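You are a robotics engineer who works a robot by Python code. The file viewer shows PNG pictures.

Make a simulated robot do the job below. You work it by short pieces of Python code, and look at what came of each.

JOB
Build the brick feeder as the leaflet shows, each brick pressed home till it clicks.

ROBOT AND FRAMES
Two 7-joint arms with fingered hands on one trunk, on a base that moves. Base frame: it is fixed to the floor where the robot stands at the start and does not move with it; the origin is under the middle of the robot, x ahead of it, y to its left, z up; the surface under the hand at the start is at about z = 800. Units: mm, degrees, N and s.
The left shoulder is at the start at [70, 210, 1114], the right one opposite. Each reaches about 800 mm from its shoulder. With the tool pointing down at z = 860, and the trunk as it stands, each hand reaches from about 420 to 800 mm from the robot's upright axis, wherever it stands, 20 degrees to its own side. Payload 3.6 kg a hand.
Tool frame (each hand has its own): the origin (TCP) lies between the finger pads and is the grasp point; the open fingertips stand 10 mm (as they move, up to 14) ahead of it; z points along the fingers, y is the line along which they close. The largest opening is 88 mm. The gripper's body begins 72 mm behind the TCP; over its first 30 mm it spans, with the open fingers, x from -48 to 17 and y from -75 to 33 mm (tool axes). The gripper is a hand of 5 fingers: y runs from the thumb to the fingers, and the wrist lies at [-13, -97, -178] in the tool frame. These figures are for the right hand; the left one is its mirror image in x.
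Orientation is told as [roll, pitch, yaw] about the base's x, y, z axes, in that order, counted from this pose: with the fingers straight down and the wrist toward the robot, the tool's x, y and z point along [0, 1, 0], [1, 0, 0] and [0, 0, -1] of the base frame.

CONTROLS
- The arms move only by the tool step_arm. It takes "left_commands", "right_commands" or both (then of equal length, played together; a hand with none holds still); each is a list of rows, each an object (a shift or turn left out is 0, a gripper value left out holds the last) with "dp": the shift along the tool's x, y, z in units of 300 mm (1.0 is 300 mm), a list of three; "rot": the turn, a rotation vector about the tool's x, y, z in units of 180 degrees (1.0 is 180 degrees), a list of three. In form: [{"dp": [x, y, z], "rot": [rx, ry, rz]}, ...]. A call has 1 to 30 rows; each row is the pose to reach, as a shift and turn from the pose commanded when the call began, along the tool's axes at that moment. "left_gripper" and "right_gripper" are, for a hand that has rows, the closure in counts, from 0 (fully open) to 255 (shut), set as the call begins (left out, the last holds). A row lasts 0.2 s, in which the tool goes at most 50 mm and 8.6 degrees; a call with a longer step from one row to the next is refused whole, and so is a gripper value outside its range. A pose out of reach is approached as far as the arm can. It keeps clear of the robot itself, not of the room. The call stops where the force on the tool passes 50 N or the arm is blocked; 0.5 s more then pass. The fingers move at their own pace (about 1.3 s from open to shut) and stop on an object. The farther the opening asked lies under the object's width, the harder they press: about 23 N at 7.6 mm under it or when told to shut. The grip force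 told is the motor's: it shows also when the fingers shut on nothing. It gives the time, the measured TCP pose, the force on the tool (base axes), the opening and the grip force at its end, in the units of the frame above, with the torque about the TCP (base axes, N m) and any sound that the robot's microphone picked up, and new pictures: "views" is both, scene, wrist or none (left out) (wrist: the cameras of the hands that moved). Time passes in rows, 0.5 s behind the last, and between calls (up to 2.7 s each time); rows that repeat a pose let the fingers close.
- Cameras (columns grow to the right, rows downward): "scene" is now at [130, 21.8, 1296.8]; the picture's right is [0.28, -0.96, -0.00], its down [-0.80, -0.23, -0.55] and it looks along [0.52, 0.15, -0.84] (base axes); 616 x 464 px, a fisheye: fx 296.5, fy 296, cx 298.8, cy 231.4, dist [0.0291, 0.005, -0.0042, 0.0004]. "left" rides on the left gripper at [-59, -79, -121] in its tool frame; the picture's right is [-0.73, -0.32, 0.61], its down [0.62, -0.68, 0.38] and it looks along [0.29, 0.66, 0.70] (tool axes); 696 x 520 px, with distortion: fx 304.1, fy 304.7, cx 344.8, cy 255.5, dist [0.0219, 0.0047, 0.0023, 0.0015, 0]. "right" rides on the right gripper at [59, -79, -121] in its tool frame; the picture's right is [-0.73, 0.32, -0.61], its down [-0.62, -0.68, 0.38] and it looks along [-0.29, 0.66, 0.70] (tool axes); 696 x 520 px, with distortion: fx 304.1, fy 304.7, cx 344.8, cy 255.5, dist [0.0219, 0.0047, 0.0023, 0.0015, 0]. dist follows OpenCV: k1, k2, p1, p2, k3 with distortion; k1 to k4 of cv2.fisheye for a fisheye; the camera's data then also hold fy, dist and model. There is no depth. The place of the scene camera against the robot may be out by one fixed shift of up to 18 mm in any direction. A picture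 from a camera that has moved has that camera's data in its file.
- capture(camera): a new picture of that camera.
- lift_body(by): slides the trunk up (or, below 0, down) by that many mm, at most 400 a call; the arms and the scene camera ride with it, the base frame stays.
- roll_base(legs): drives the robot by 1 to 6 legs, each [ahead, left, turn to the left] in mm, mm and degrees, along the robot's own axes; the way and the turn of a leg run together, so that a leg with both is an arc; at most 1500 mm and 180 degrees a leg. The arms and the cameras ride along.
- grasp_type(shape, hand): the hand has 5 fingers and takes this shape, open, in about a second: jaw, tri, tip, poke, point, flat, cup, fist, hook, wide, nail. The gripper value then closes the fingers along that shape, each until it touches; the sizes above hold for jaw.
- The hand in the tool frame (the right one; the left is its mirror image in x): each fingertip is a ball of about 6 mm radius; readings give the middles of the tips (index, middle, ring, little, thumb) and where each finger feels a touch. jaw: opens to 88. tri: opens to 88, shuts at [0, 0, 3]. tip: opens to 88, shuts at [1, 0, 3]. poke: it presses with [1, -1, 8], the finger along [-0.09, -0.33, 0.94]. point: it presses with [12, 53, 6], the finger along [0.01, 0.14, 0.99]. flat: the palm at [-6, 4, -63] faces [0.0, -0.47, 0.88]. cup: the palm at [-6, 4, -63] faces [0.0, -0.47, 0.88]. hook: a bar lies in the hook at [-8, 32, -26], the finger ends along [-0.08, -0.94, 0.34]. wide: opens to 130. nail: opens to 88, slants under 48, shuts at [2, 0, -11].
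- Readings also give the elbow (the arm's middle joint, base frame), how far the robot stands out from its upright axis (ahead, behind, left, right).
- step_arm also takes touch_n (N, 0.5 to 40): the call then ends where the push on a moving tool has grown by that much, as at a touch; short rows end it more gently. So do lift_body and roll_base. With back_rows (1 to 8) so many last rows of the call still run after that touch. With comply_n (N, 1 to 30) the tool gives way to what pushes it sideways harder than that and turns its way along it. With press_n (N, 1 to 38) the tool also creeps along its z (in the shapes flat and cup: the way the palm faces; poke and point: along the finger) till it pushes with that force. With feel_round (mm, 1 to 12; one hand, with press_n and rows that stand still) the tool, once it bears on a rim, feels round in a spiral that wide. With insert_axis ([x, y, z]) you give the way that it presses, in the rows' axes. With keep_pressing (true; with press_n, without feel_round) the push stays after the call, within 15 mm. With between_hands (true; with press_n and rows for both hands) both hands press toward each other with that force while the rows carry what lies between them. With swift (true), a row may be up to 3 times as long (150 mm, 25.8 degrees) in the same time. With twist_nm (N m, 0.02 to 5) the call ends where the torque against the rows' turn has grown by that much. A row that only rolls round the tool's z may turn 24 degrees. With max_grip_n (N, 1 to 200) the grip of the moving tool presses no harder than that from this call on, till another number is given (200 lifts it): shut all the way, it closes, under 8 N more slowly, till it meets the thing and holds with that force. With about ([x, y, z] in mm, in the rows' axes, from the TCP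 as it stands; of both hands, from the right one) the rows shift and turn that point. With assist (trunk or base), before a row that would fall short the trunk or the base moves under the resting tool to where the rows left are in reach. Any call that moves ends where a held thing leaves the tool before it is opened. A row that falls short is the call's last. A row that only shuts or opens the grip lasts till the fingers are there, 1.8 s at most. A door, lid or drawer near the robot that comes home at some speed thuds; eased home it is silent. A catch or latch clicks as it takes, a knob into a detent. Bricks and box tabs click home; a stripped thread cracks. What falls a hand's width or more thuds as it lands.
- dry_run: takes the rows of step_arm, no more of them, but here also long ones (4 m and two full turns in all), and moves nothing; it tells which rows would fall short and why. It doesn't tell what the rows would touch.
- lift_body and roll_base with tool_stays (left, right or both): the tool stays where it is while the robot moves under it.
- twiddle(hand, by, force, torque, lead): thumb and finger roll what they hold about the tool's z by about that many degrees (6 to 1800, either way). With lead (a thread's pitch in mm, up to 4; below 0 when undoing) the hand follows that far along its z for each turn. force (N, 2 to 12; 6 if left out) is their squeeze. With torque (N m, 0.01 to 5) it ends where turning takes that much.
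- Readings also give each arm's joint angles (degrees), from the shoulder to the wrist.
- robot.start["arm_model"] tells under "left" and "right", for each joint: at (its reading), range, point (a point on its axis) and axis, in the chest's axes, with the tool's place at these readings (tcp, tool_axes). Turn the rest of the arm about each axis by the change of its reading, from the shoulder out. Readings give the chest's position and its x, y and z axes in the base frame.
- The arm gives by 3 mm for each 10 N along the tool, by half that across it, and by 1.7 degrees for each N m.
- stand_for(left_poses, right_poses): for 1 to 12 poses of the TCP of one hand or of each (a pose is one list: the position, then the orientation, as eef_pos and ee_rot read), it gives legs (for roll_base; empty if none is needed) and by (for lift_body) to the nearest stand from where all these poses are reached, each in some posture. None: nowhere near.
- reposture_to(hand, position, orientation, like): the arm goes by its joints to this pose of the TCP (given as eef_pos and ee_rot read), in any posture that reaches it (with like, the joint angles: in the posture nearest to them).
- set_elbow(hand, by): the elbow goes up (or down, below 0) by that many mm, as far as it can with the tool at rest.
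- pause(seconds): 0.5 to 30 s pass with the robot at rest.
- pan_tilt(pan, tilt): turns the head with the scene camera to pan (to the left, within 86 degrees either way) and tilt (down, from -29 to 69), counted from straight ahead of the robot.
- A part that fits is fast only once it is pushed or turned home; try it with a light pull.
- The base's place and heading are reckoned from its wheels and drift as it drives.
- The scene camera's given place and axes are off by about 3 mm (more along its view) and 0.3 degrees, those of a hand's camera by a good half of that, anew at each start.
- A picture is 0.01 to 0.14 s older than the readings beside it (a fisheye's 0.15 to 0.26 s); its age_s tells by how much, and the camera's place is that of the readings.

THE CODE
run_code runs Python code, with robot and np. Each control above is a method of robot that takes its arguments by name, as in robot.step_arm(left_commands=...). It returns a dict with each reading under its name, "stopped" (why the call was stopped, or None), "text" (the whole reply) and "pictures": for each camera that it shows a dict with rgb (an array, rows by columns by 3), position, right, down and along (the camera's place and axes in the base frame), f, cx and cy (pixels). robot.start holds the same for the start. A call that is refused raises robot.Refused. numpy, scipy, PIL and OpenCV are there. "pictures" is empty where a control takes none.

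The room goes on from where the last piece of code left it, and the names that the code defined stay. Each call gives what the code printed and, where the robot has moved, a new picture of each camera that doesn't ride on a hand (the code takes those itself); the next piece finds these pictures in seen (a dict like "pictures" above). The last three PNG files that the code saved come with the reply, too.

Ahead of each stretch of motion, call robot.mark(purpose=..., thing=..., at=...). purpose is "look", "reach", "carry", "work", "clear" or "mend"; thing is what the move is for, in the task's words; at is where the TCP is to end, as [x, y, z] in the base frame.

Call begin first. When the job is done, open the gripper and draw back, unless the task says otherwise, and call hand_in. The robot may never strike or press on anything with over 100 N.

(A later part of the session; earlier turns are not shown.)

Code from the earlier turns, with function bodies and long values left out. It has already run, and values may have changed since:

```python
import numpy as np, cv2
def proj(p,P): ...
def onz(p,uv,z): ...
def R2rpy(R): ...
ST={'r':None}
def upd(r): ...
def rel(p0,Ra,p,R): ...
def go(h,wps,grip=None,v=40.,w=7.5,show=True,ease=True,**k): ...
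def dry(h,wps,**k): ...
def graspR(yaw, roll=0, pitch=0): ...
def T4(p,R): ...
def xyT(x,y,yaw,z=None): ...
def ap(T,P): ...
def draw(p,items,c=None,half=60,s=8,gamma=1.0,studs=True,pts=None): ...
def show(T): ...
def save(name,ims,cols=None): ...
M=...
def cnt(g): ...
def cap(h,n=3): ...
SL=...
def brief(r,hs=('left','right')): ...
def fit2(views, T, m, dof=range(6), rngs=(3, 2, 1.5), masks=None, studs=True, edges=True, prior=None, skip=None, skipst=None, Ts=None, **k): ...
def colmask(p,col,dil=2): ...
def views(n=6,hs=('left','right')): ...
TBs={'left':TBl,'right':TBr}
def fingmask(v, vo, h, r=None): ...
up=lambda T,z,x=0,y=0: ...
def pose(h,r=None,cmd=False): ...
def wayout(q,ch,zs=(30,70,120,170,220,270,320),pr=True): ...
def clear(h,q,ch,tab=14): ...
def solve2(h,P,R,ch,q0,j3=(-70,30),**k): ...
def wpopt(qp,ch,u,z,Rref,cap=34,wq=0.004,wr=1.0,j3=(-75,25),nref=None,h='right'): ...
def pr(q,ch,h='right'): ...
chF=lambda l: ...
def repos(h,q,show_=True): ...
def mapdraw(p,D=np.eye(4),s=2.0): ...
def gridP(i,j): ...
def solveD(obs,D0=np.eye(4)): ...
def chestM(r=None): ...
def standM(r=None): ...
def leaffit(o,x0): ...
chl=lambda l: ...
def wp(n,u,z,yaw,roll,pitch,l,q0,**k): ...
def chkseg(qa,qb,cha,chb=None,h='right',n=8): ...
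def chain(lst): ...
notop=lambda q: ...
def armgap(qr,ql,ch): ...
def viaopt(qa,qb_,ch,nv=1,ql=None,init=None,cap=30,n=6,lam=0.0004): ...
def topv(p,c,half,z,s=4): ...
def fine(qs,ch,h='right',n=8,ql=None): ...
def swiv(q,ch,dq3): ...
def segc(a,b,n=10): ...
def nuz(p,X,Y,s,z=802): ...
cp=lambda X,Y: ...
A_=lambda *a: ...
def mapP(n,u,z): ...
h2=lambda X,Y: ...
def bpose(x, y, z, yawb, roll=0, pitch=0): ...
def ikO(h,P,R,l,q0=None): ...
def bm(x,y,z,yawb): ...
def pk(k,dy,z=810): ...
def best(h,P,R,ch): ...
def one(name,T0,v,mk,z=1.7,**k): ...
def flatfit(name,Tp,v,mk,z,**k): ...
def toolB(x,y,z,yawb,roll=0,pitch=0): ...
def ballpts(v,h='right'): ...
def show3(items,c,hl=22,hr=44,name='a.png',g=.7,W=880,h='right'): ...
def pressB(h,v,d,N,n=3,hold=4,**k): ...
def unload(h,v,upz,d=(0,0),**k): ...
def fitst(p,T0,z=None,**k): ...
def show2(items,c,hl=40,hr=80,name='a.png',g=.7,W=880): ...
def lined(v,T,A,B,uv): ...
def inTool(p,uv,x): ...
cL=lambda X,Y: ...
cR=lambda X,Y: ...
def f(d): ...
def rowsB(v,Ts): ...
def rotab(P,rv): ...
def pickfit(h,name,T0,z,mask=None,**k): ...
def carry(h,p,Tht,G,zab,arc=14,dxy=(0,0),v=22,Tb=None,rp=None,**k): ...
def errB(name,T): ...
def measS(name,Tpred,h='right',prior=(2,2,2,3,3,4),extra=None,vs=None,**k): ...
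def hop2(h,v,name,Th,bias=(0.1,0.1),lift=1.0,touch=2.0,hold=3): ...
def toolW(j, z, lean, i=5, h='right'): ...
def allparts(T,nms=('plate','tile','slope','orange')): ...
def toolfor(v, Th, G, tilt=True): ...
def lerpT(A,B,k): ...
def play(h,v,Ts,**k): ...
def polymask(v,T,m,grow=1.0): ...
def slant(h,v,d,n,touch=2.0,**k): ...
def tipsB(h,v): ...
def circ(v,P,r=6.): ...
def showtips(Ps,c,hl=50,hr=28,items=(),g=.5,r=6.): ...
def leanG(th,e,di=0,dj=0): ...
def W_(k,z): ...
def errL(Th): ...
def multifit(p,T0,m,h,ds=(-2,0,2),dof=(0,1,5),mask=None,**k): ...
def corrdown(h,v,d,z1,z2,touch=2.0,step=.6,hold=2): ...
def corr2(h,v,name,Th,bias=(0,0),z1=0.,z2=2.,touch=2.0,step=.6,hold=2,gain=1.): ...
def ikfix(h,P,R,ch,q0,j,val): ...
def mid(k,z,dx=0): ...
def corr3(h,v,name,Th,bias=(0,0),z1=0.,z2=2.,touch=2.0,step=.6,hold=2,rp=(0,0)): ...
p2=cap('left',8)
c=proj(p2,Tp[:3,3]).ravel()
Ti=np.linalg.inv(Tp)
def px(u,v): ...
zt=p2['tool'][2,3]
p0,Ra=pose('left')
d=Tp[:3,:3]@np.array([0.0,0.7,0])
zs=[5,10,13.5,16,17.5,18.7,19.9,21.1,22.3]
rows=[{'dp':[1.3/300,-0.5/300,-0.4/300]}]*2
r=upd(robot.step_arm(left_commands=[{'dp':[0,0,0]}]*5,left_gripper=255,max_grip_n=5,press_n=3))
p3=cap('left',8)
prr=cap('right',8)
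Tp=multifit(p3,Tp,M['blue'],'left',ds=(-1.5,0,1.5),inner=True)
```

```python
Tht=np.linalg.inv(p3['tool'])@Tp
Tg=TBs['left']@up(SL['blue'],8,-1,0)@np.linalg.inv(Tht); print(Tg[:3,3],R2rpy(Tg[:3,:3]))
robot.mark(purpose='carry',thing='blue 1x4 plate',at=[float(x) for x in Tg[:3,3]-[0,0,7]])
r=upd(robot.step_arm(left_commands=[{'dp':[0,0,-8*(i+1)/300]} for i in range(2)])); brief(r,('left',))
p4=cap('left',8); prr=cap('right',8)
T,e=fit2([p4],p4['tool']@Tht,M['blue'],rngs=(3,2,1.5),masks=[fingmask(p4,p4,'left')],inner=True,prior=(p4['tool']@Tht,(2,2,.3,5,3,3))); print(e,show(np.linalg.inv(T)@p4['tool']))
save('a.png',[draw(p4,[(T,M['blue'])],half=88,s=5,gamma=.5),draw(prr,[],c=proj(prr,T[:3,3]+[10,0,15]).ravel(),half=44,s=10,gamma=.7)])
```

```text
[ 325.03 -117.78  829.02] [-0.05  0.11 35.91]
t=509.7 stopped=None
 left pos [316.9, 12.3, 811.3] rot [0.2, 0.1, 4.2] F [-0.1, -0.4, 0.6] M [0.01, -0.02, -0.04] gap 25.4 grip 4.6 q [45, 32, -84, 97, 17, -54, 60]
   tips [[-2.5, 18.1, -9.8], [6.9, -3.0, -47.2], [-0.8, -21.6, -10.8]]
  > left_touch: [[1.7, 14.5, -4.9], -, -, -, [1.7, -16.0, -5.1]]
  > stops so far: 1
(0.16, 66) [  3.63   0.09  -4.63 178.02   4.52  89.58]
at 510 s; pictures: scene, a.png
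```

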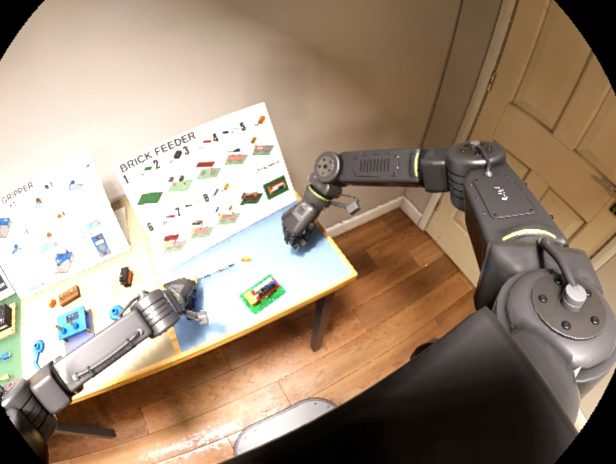

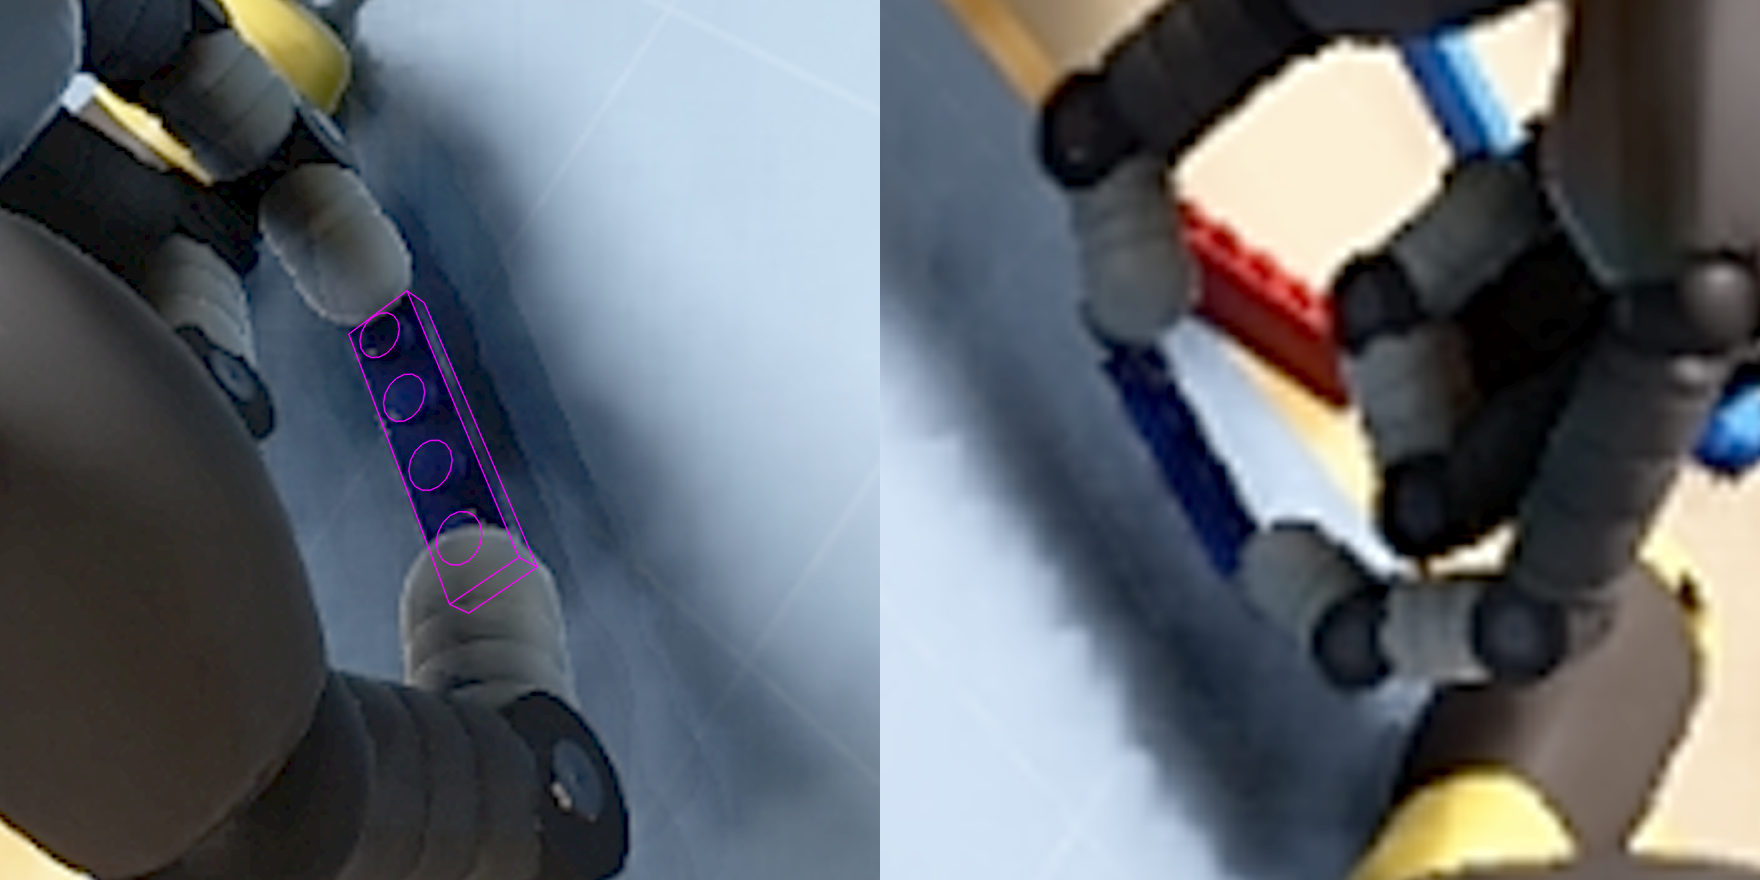

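```python
Tht=np.linalg.inv(p4['tool'])@T; print(show(Tht))
Tg=TBs['left']@up(SL['blue'],7,-0.5,0)@np.linalg.inv(Tht); E=R2rpy(Tg[:3,:3]); Pg=Tg[:3,3]; print(Pg,E)
p0,Ra=pose('left'); Tst=T4(p0,Ra)
def W_(k,z): 
    T_=lerpT(Tst,Tg,k); return (np.r_[T_[:2,3],z],T_[:3,:3])
wps=[W_(.15,p0[2]+8),W_(.6,Pg[2]+3),W_(.92,Pg[2]+3),W_(1,Pg[2])]
r=go('left',wps,v=24)
vl,vr=views(8)
Th=measS('blue',vl['tool']@Tht,h='left',prior=(2,2,2,6,5,4))
show2([(Th,M['blue'])],Th[:3,3]+[0,0,0],hl=90,hr=40,g=.6)
```

```text
[  -0.48   -3.47   -4.73 -175.46   -1.95   89.58]
[ 326.06 -117.79  828.18] [-4.63 -1.93 34.1 ]
t=511.4 stopped=stopped in row 7 (left hand): the held thing left the tool; the commanded pose is now the measured one
 left pos [323.2, -68.9, 833.1] rot [-3.6, -1.1, 23.1] F [0.0, 0.8, 0.4] M [-0.04, -0.01, 0.0] gap 11.9 grip 0.1 q [40, 18, -81, 98, 5, -76, 81]
   tips [[-2.8, 9.8, -10.0], [7.2, -2.9, -40.2], [-1.5, -14.3, -10.5]]
  > stops so far: 1
base left [ 346.57 -152.49  799.55   -0.11    0.05  -51.84] (0.13, 413)
base right [ 343.89 -150.73  798.37    0.05    0.02  -51.71] (0.14, 526)
blue err(i,j,z,r,p,yaw) [-45.99  28.18  13.11   2.69  -1.89 -15.17] (0.48, 51)  pred [-46.53  29.06  11.25   1.16   0.78 -14.91]
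at 512 s; pictures: scene, a.png
```

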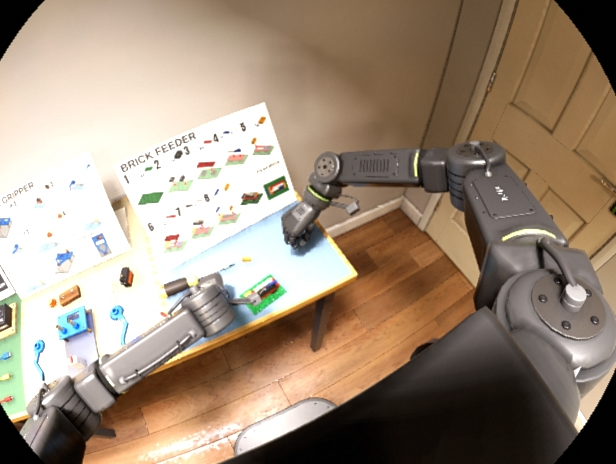

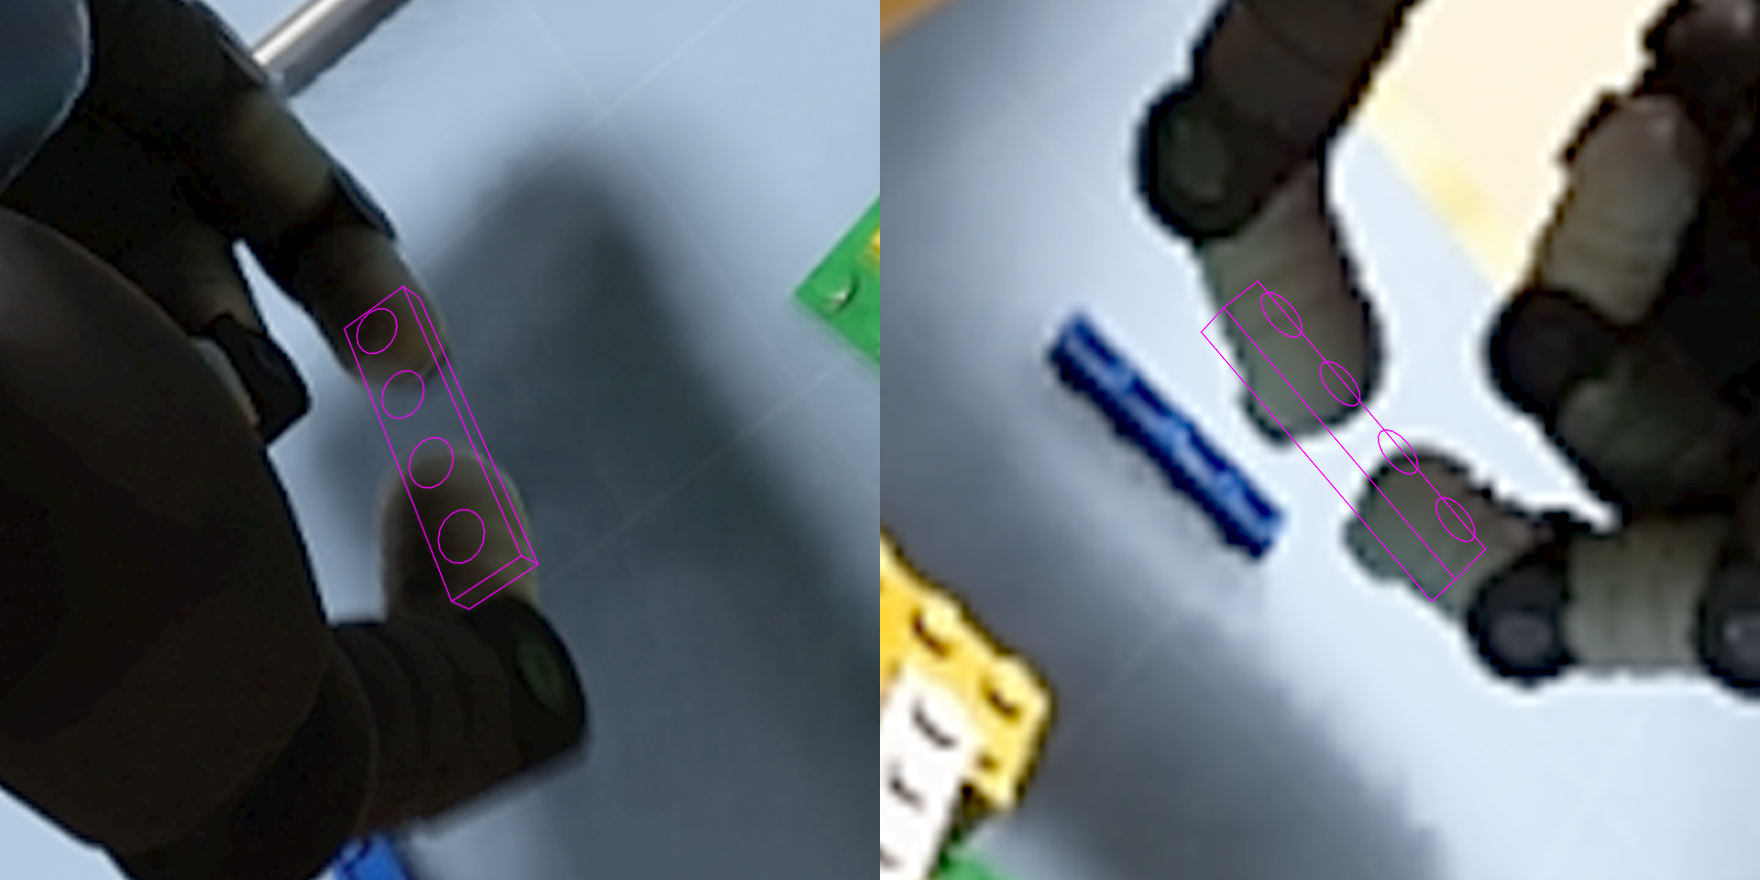

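```python
p=cap('left',10); prr=cap('right',10); sc=seen['scene']
def bluepos(v,zz,roi=None):
    m=colmask(v,'blue',0) if 0 else None
    a=v['rgb'].astype(int); m=(a[...,2]>a[...,0]+45)&(a[...,2]>a[...,1]+35)&(a[...,0]<90)
    n,lab,st,cen=cv2.connectedComponentsWithStats(m.astype(np.uint8))
    for i in range(1,n):
        if st[i,4]>15: print(st[i],np.round(onz(v,cen[i][None],zz)[0]))
bluepos(p,802); print(); bluepos(prr,801)
save('a.png',[p['rgb'],prr['rgb']])
```

```text
[547 151  75  68 730] [ 378. -178.  802.]
[ 84 239  16  10  61] [667. 691. 802.]
[326 394  26  38 450] [283. -36. 802.]

[583  81   7   3  17] [-8975. 48233.   801.]
[466  90   4   8  18] [140. 472. 801.]
[467  92  23  39 316] [182. 492. 801.]
[425 101   4   9  19] [209. 195. 801.]
[461 114  15  14 130] [227. 365. 801.]
[357 126  21  22 105] [284. -30. 801.]
[447 131  18  20 205] [280. 243. 801.]
[640 141  15   8  65] [  441. -8495.   801.]
[540 176  17  13 123] [410. 777. 801.]
[305 183  19  26 227] [ 351. -156.  801.]
at 512 s; pictures: a.png
```

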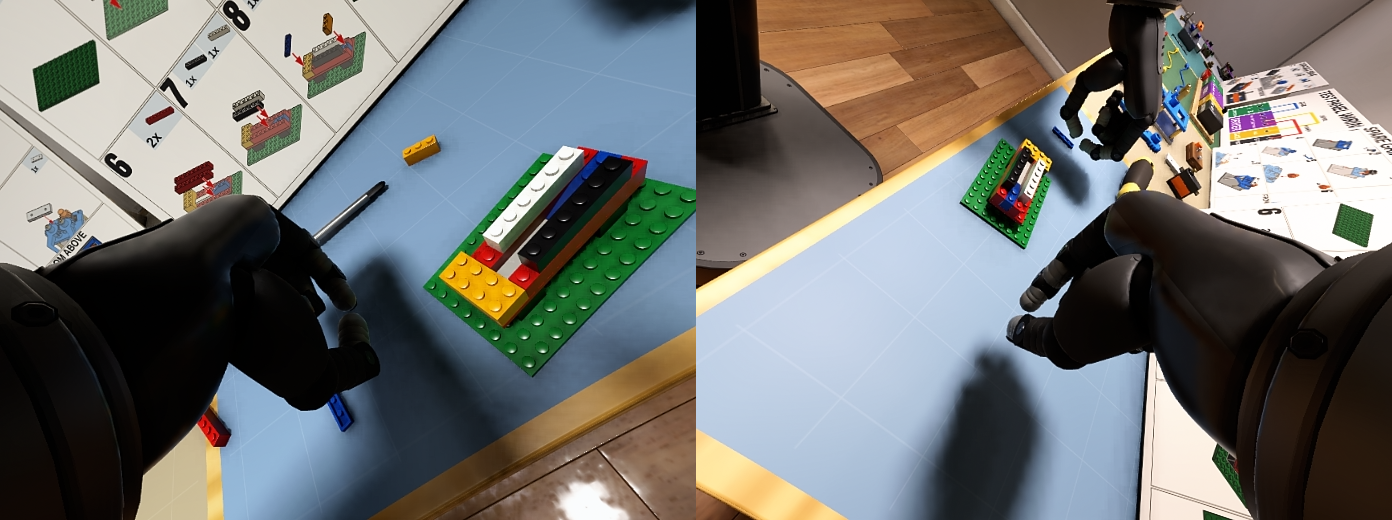

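```python
P=np.array([286,-33,801.])
save('a.png',[draw(p,[],c=proj(p,P).ravel(),half=36,s=12,gamma=.6),draw(prr,[],c=proj(prr,P).ravel(),half=24,s=18,gamma=.7)])
```

```text
at 512 s; pictures: a.png
```

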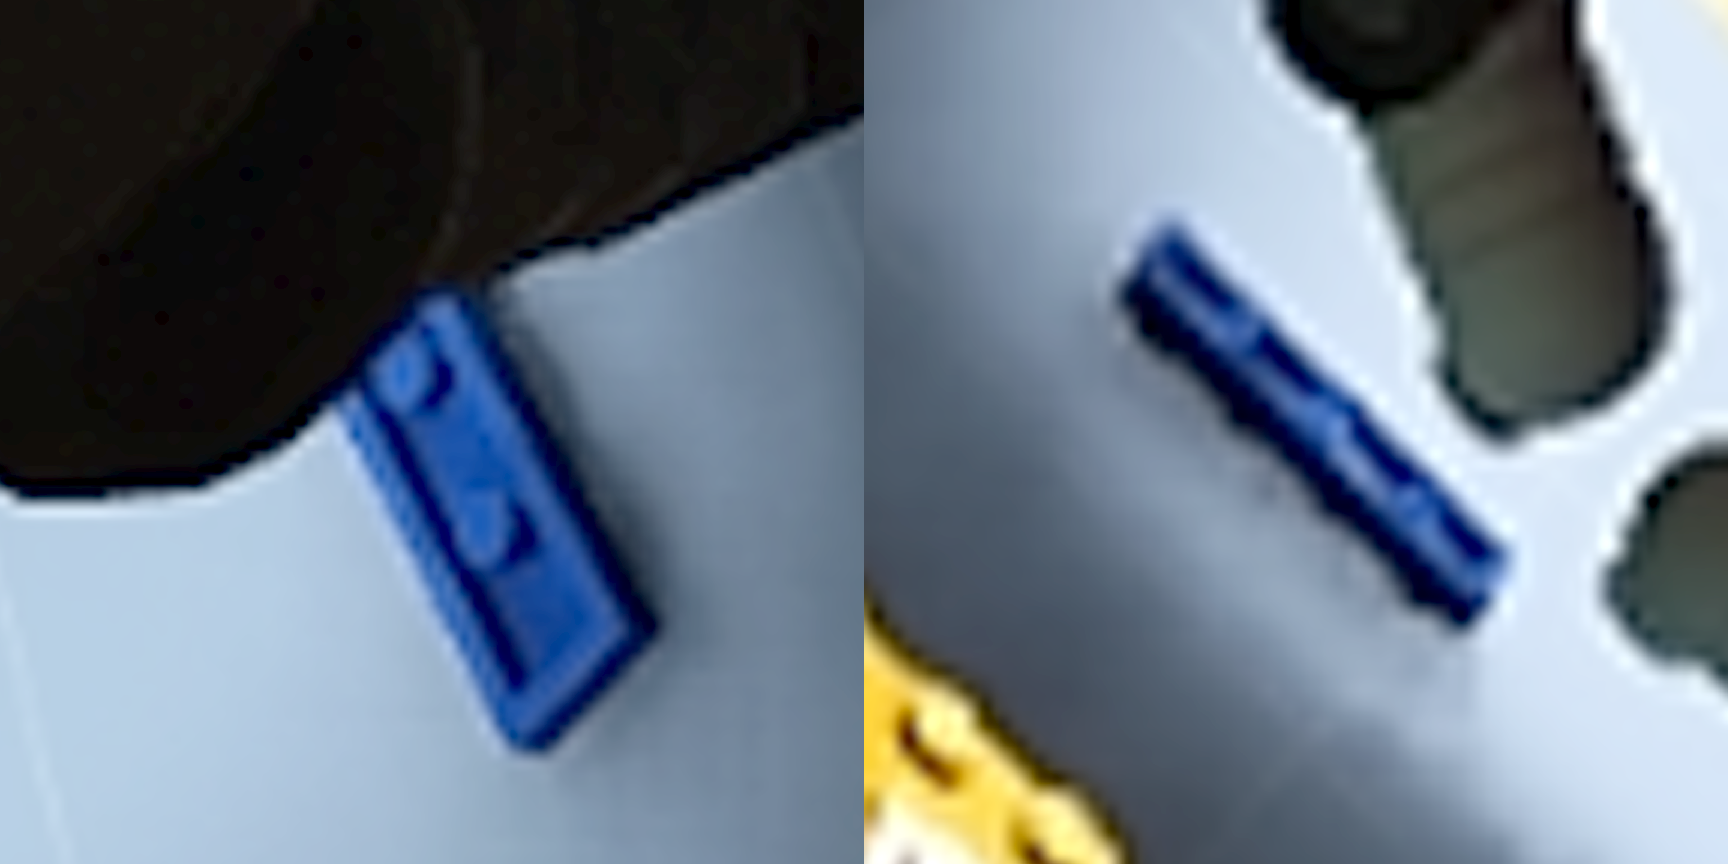

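```python
c=np.round(proj(p,P).ravel())
def px(u,v): return np.array([[c[0]-36+u/12,c[1]-36+v/12]])
zt=799.8+4.9
A=onz(p,px(520,748),zt)[0]; B=onz(p,px(648,622),zt)[0]; C_=onz(p,px(335,405),zt)[0]; D_=onz(p,px(455,295),zt)[0]
ax=((C_-A)/np.linalg.norm(C_-A)+(D_-B)/np.linalg.norm(D_-B))/2; print(A,B,np.linalg.norm(A-B),np.degrees(np.arctan2(ax[1],ax[0])))
cen=(A+B)/2+15.9*ax; yw=np.degrees(np.arctan2(ax[1],ax[0])); print(cen)
c=np.round(proj(prr,P).ravel())
def px2(u,v): return np.array([[c[0]-24+(u-864)/18,c[1]-24+v/18]])
E1=onz(prr,px2(1150,255),803.3)[0]; E2=onz(prr,px2(1490,575),803.3)[0]; print(E1,E2,np.degrees(np.arctan2(*(E2-E1)[[1,0]])))
Tinv=xyT(cen[0],cen[1],yw,799.8)     # upright frame on the mat under the inverted plate
mInv=dict(M['blue'],st=[])
save('a.png',[draw(p,[(up(Tinv,1.7),mInv)],c=proj(p,P).ravel(),half=36,s=12,gamma=.6)])
```

```text
[273.35 -40.59 804.7 ] [277.9  -47.26 804.7 ] 8.067832145458079 38.328273388776616
[288.1  -34.07 804.7 ]
[275.32 -42.9  803.3 ] [299.22 -23.45 803.3 ] 39.14872368449779
at 512 s; pictures: a.png
```

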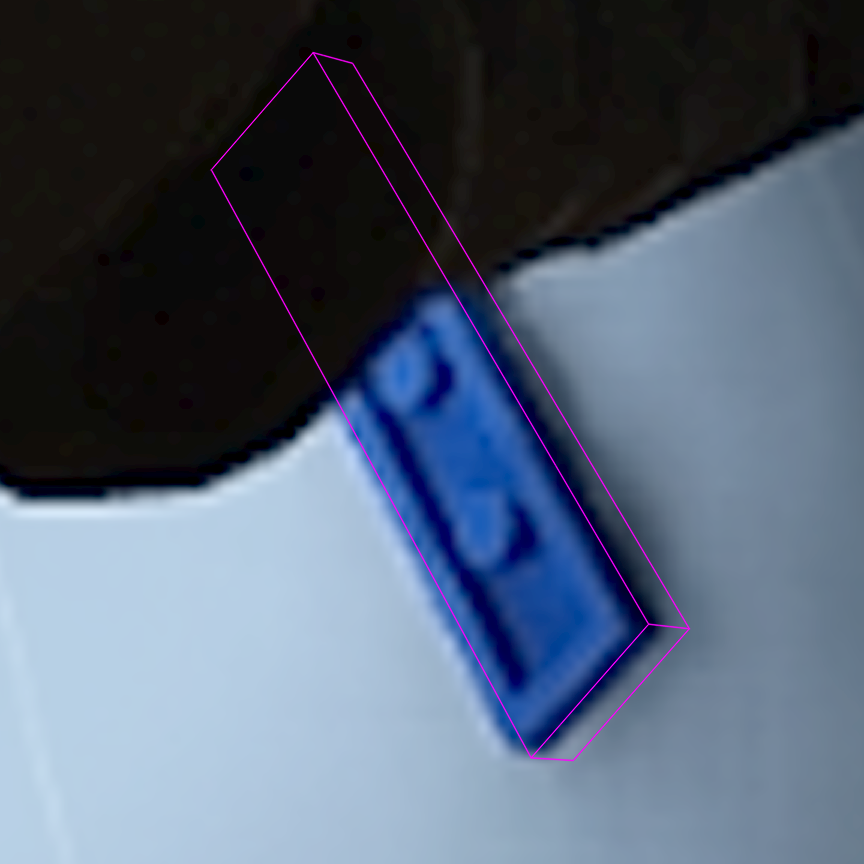

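```python
Tinv=xyT(287.6,-33.6,38.5,799.8)
G0=ap(Tinv,np.array([[-26.5,14.5,6.]]))[0]; print(G0)
d=G0-p['tool'][:3,3]; p0,Ra=pose('left'); Rg=graspR(38.5,0,2.)
print(R2rpy(Rg),Rg@np.array([0,27,0.]))
wps=[(p0+d*[.55,.55,.05],graspR(32)),(p0+d*[1,1,.5],Rg),(p0+d,Rg)]
dry('left',wps+[(p0+d-[0,0,10],Rg),(p0+d+Tinv[:3,:3]@[0,-24,-4],Rg)],v=18)
```

```text
[257.83 -38.75 805.8 ]
[-0.   2.  38.5] [21.12 16.8  -0.94]
every row is in reach
left fingertips at the last pose, as now bent (base frame): [[279.0, -56.0, 812.0], [267.0, -53.0, 842.0], [257.0, -44.0, 849.0], [250.0, -36.0, 854.0], [267.0, -65.0, 813.0]]
at 512 s; pictures: scene
```

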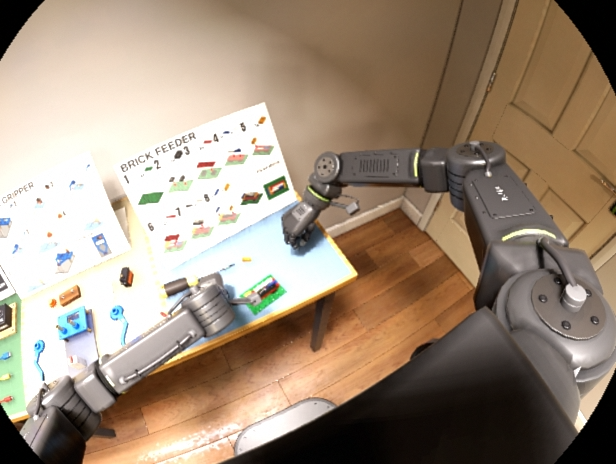

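```python
robot.mark(purpose='mend',thing='blue 1x4 plate (turn it studs up)',at=[float(x) for x in G0-[0,0,10]])
r=go('left',wps,v=20,grip=cnt(42))
p=cap('left',10); prr=cap('right',8)
Tm=multifit(p,up(Tinv,1.7),mInv,'left',ds=(-1.5,0,1.5),studs=False); Tinv=up(Tm,-1.7)
print(ap(np.linalg.inv(Tinv)@p['tool'],np.array([ST['r']['left_fingertips'][i] for i in (0,4)])))
save('a.png',[draw(p,[(Tm,mInv)],half=88,s=5,gamma=.55),draw(prr,[],c=proj(prr,Tm[:3,3]+[0,0,10]).ravel(),half=44,s=10,gamma=.7)])
```

```text
t=513.7 stopped=None
 left pos [257.9, -37.9, 805.2] rot [0.4, 1.6, 38.2] F [0.1, 1.0, -0.8] M [-0.03, -0.03, 0.0] gap 41.7 grip 0.1 q [71, 14, -125, 104, 26, -79, 129]
   tips [[-1.1, 26.7, -9.5], [7.2, -2.9, -40.2], [-0.7, -27.5, -11.3]]
  > stops so far: 1
[288.89 -33.97 801.5    0.     0.    36.77] (0.17, 41) tool in part [ -27.28   15.46    4.08 -178.29   -0.44   91.4 ]
[[ -0.29  14.95  14.48]
 [-54.4   14.01  17.89]]
at 514 s; pictures: scene, a.png
```

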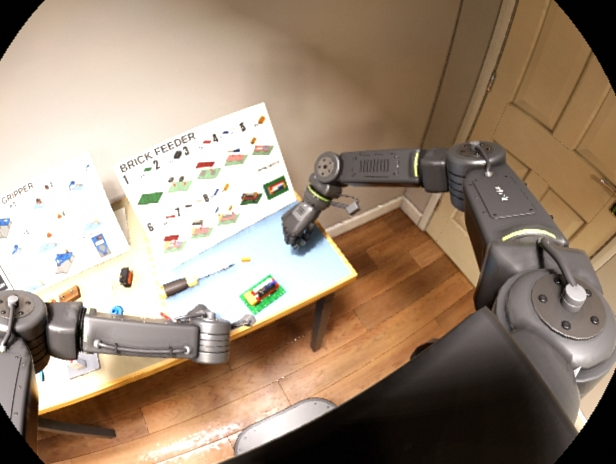

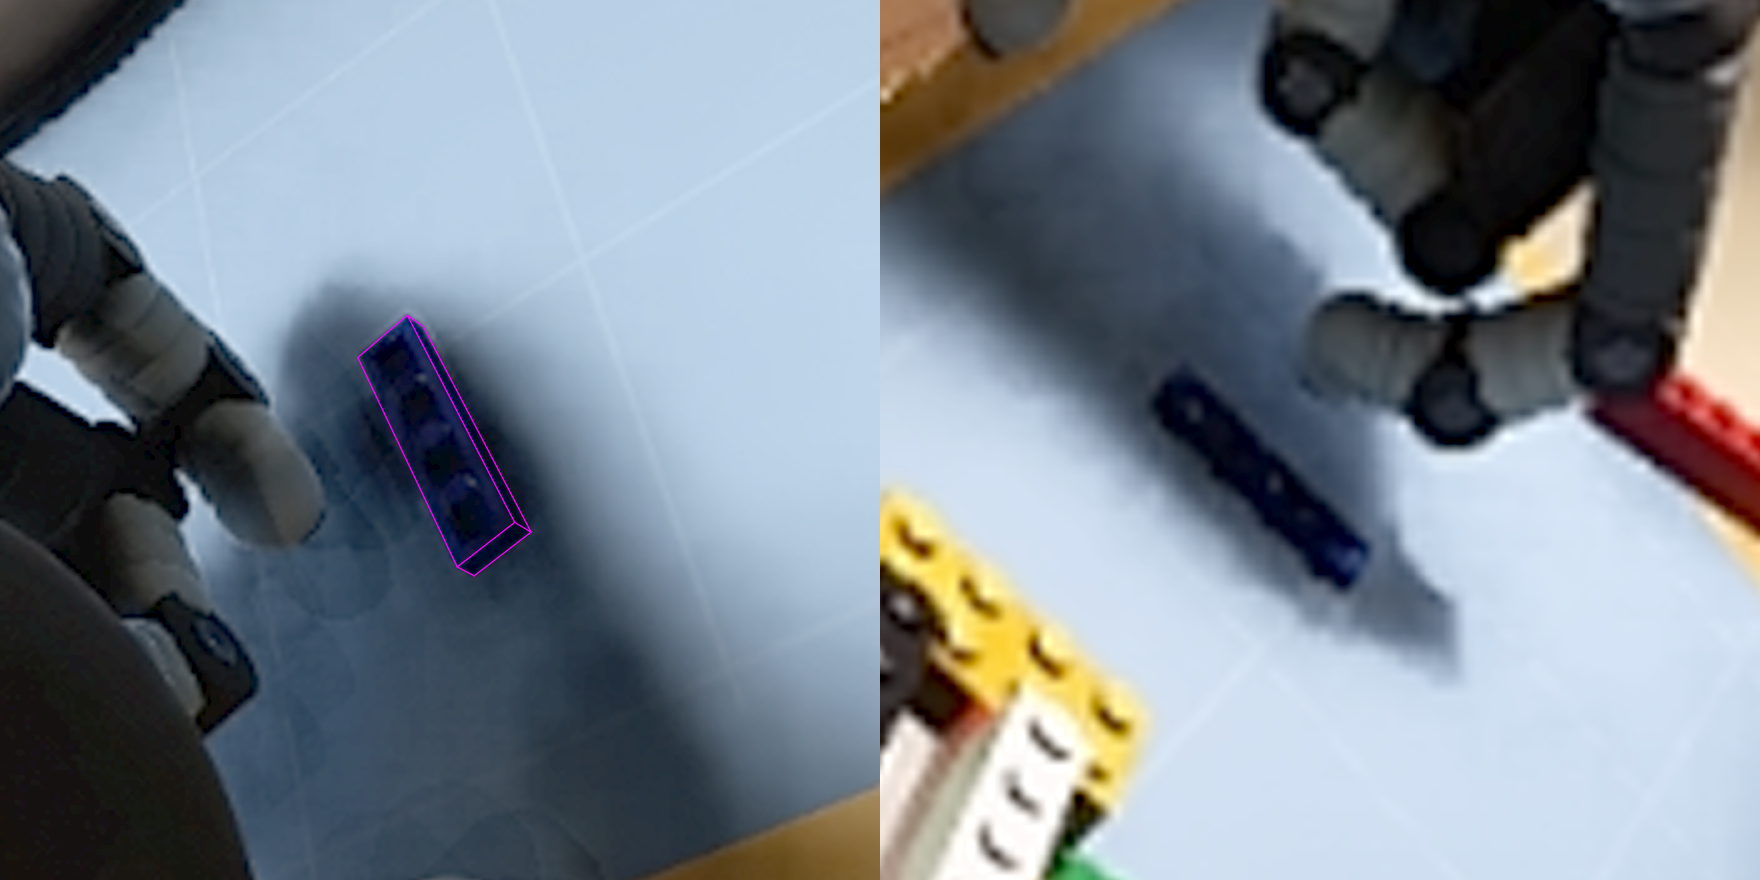

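```python
Rp=Tinv[:3,:3]; p0,Ra=pose('left')
pts=[(0.5,-1.5,-3),(1,-2.6,-5.5),(1,-2.6,-7),(1,-2.6,-8.2),(1,-2.6,-9.4),(1,-2.6,-10.6),(1,-2.6,-11.8)]
r=upd(robot.step_arm(left_commands=[rel(p0,Ra,p0+Rp@np.array(q),Ra) for q in pts],touch_n=1.8)); brief(r,('left',))
p=cap('left',10); prr=cap('right',8)
Tm=multifit(p,up(Tinv,1.7),mInv,'left',ds=(-1.5,0,1.5),studs=False); Tinv=up(Tm,-1.7)
print(ap(np.linalg.inv(Tinv)@p['tool'],np.array([ST['r']['left_fingertips'][i] for i in (0,4)])))
save('a.png',[draw(p,[(Tm,mInv)],half=88,s=5,gamma=.55),draw(prr,[],c=proj(prr,Tm[:3,3]+[0,0,10]).ravel(),half=44,s=10,gamma=.7)])
```

```text
t=515.8 stopped=stopped in row 7 (left hand): the force on the tool changed by as much as was asked; the commanded pose now lies on the row's line, as far along as the tool got
 left pos [259.7, -41.0, 796.9] rot [0.4, 1.6, 38.2] F [0.7, 0.5, 1.2] M [-0.01, -0.03, -0.01] gap 42.1 grip 0.0 q [70, 13, -125, 101, 26, -78, 129]
   tips [[0.2, 27.2, -9.9], [7.2, -2.9, -40.2], [-0.7, -27.5, -11.3]]
  > left_touch: [[-3.5, 24.6, -4.6], -, -, -, -]
  > stops so far: 1
[289.05 -33.03 801.5    0.     0.    36.4 ] (0.1, 21) tool in part [ -26.91   11.58   -4.07 -178.35   -0.41   91.77]
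[[  0.54  12.56   6.75]
 [-54.04   9.95   9.71]]
at 516 s; pictures: scene, a.png
```

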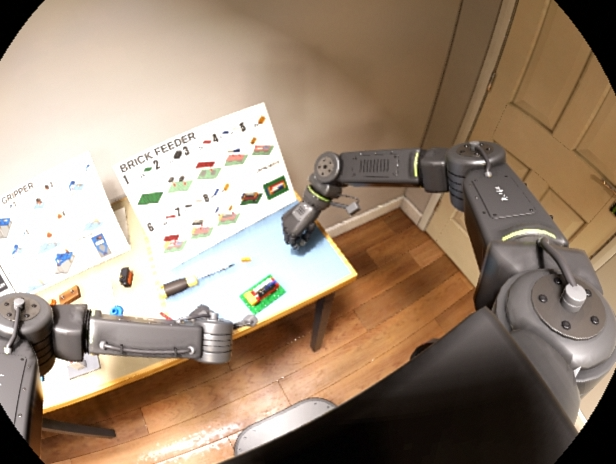

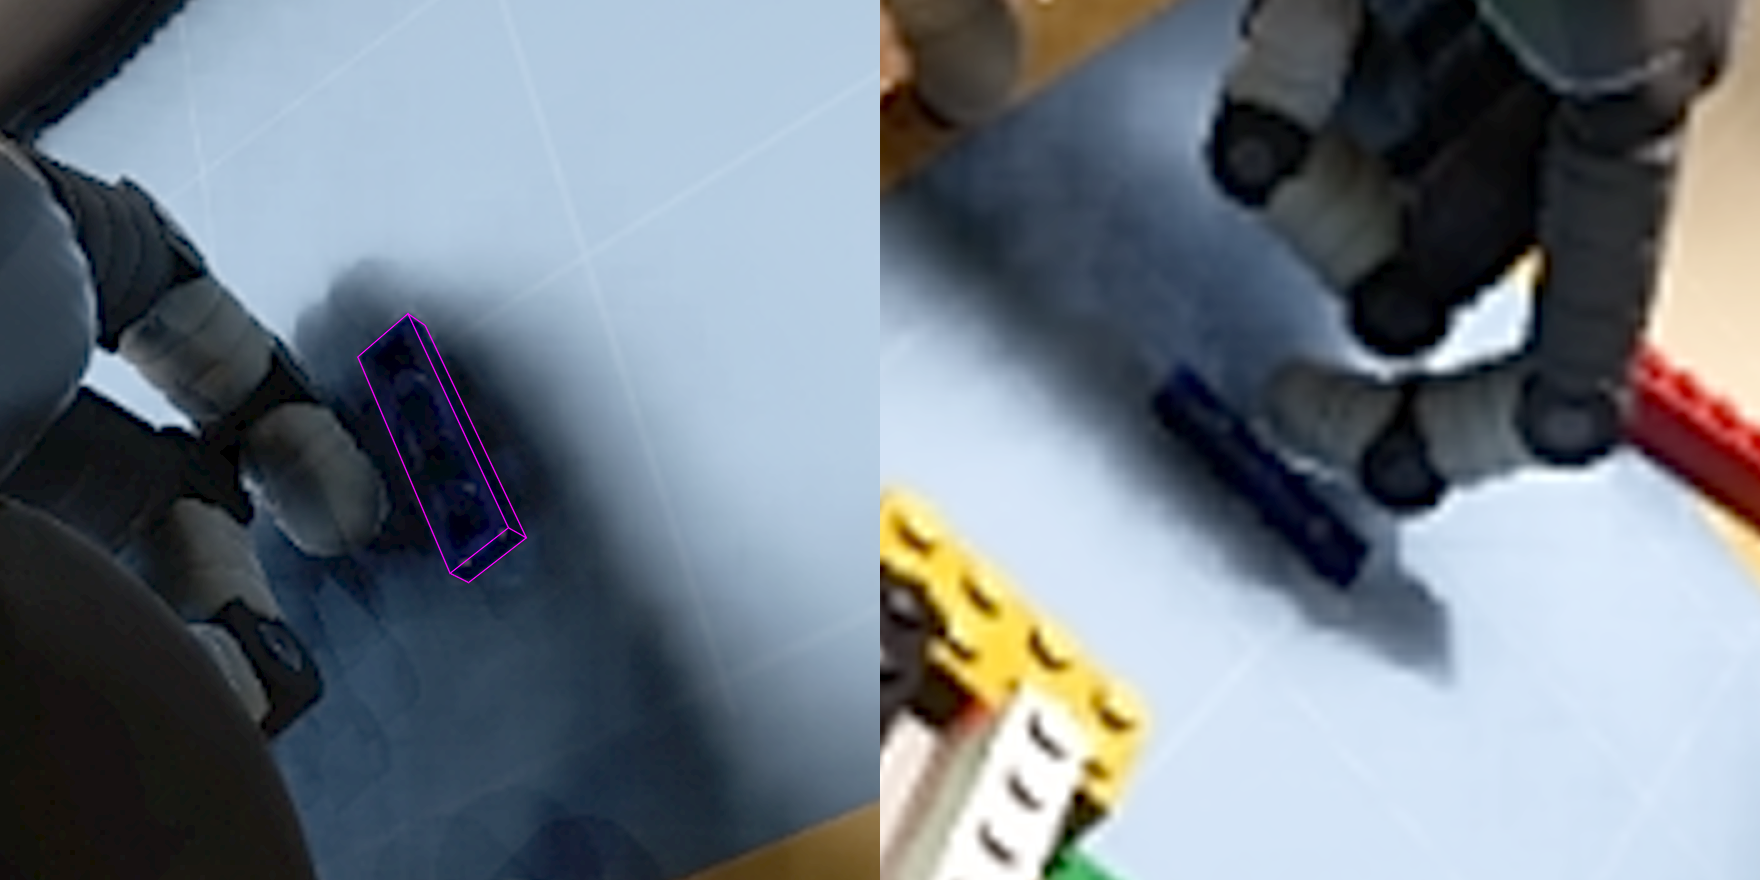

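```python
import inspect
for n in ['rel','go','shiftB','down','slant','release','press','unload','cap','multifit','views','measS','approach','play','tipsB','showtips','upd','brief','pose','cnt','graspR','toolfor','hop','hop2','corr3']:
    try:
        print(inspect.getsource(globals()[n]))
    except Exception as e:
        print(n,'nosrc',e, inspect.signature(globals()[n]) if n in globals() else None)
pl=robot.capture(camera='left'); pr=robot.capture(camera='right')
print(type(pl), pl.keys())
```

```text
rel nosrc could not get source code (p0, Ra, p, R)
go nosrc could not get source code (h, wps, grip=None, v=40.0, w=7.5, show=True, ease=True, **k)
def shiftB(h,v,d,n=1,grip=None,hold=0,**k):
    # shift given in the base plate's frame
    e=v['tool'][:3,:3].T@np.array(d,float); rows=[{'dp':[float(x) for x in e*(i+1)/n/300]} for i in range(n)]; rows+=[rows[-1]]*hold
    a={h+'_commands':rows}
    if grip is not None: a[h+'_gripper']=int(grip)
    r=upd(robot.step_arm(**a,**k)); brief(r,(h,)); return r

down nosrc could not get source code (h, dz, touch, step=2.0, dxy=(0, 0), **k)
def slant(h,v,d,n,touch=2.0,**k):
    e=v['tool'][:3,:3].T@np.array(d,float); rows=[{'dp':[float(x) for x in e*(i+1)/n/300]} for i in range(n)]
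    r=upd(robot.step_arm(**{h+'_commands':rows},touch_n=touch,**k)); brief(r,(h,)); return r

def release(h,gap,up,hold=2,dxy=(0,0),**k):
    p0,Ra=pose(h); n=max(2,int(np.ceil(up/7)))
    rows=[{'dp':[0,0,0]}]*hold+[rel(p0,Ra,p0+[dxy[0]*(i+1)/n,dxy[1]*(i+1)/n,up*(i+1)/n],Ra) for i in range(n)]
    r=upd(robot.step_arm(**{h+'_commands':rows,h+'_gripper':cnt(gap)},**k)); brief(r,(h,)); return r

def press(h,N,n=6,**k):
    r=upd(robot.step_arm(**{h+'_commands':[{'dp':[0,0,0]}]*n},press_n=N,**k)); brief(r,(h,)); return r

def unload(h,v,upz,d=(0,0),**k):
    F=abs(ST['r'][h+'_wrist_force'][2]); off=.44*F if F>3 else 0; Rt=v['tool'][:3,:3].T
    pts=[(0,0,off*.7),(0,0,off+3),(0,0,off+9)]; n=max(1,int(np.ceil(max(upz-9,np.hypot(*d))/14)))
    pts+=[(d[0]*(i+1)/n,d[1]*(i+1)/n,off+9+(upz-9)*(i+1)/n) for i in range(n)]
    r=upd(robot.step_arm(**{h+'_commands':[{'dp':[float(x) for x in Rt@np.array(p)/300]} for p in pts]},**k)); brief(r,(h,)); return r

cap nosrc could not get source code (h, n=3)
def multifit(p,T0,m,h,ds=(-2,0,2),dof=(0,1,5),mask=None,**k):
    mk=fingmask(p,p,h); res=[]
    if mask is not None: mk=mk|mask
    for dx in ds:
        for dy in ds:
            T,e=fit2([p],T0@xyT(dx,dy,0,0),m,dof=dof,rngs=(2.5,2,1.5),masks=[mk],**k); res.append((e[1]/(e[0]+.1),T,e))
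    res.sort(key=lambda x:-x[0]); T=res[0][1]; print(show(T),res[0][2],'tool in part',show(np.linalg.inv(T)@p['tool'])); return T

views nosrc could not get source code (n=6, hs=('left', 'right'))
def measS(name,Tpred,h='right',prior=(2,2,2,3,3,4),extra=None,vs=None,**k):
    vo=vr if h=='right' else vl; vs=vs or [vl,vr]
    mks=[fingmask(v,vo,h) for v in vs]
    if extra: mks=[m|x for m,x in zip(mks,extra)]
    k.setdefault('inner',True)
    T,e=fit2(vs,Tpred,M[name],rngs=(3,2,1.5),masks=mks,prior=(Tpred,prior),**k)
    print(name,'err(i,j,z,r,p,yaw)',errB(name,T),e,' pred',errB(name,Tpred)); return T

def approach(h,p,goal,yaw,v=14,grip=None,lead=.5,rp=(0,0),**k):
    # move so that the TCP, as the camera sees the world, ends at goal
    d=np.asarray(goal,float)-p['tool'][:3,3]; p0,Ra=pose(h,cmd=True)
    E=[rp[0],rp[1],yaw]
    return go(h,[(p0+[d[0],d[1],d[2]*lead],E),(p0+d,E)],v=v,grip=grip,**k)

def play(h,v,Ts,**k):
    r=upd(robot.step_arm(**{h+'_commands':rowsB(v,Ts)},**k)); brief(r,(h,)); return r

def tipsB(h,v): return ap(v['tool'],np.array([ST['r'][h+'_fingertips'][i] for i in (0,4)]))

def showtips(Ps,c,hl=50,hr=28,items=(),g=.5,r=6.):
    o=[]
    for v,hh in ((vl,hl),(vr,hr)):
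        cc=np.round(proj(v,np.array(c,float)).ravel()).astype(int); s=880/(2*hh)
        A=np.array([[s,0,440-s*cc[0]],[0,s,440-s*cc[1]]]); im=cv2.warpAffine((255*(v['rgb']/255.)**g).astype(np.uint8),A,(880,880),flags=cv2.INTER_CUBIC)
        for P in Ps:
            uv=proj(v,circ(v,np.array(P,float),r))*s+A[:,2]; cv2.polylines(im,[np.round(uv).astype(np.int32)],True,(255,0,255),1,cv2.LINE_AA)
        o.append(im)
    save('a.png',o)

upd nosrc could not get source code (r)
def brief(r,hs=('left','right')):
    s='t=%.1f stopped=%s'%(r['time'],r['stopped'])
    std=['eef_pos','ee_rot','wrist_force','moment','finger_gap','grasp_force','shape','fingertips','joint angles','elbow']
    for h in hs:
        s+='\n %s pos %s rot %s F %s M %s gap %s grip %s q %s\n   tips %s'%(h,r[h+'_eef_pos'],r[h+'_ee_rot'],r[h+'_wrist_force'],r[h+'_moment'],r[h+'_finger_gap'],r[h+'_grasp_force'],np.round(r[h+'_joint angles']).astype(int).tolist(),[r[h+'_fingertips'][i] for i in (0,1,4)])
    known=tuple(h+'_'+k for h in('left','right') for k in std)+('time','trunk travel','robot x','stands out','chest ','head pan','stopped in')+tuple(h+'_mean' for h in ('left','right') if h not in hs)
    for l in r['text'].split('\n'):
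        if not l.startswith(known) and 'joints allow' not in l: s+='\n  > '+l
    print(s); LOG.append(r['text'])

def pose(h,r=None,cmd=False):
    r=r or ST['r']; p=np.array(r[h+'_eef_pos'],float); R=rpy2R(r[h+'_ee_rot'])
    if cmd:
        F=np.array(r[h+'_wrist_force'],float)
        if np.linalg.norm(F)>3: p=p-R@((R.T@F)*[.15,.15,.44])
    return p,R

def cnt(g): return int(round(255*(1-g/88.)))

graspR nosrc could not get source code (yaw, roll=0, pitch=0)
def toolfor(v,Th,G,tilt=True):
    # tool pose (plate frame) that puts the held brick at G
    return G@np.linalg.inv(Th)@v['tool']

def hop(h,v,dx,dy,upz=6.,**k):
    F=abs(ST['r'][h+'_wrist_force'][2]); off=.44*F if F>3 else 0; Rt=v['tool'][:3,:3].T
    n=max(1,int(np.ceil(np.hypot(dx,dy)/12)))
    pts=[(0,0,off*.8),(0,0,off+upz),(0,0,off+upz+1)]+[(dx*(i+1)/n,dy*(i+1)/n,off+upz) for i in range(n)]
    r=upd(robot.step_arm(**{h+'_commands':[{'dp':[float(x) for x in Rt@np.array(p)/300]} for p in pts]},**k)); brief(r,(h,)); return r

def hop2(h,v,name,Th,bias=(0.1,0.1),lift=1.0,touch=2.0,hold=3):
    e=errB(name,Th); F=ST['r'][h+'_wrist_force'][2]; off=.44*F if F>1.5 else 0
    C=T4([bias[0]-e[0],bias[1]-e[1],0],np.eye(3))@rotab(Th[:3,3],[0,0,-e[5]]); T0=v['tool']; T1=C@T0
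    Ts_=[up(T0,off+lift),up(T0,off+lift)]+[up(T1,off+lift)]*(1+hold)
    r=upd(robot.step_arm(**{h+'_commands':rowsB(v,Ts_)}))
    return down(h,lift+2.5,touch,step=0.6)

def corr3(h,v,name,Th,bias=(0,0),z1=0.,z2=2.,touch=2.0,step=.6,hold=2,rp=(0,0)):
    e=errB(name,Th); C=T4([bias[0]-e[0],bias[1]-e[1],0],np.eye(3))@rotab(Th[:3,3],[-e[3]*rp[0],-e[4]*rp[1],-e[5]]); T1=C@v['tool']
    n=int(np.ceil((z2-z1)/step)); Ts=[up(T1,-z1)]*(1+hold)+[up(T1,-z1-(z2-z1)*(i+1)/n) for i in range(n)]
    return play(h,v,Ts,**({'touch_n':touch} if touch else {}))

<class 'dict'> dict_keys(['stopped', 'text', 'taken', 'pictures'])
at 516 s; pictures: none, as the robot has not moved
```

```python
pL=cap('left',4); pR=cap('right',4)
print(pL.keys())
print(show(Tinv)); print(pose('left'))
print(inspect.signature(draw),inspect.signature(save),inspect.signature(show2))
T=multifit(pL,up(Tinv,1.7),mInv,'left',studs=False)
def crop(v,c,hh,g=.6,S=800):
    cc=np.round(proj(v,np.array(c,float)).ravel()).astype(int); s=S/(2*hh)
    A=np.array([[s,0,S/2-s*cc[0]],[0,s,S/2-s*cc[1]]]); return cv2.warpAffine((255*(v['rgb']/255.)**g).astype(np.uint8),A,(S,S),flags=cv2.INTER_CUBIC),s,A
im,s,A=crop(pL,Tinv[:3,3],70)
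im2,_,_=crop(pR,Tinv[:3,3],70)
save('a.png',[im,im2]); save('b.png',[pL['rgb'],pR['rgb']])
brief(ST['r'])
```

```text
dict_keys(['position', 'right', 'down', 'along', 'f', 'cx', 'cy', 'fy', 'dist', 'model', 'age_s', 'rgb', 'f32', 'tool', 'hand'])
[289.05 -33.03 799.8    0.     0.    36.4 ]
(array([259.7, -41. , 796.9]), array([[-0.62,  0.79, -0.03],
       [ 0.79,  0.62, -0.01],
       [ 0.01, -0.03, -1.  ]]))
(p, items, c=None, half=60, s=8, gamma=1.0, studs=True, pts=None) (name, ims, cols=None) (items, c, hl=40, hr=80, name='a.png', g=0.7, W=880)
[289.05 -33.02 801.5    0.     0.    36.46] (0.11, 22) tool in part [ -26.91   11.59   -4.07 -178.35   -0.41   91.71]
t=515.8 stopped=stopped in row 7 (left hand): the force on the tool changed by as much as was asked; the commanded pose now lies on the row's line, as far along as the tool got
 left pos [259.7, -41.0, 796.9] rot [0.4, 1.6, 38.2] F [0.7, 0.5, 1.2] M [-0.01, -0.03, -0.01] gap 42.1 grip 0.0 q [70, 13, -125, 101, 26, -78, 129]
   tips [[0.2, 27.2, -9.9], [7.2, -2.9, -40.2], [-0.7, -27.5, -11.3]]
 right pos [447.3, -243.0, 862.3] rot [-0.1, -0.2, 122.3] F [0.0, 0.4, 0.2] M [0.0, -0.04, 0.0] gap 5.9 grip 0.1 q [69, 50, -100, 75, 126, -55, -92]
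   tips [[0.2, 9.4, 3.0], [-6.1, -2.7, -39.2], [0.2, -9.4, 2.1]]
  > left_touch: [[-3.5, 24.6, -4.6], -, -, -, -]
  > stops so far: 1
at 516 s; pictures: a.png, b.png
```

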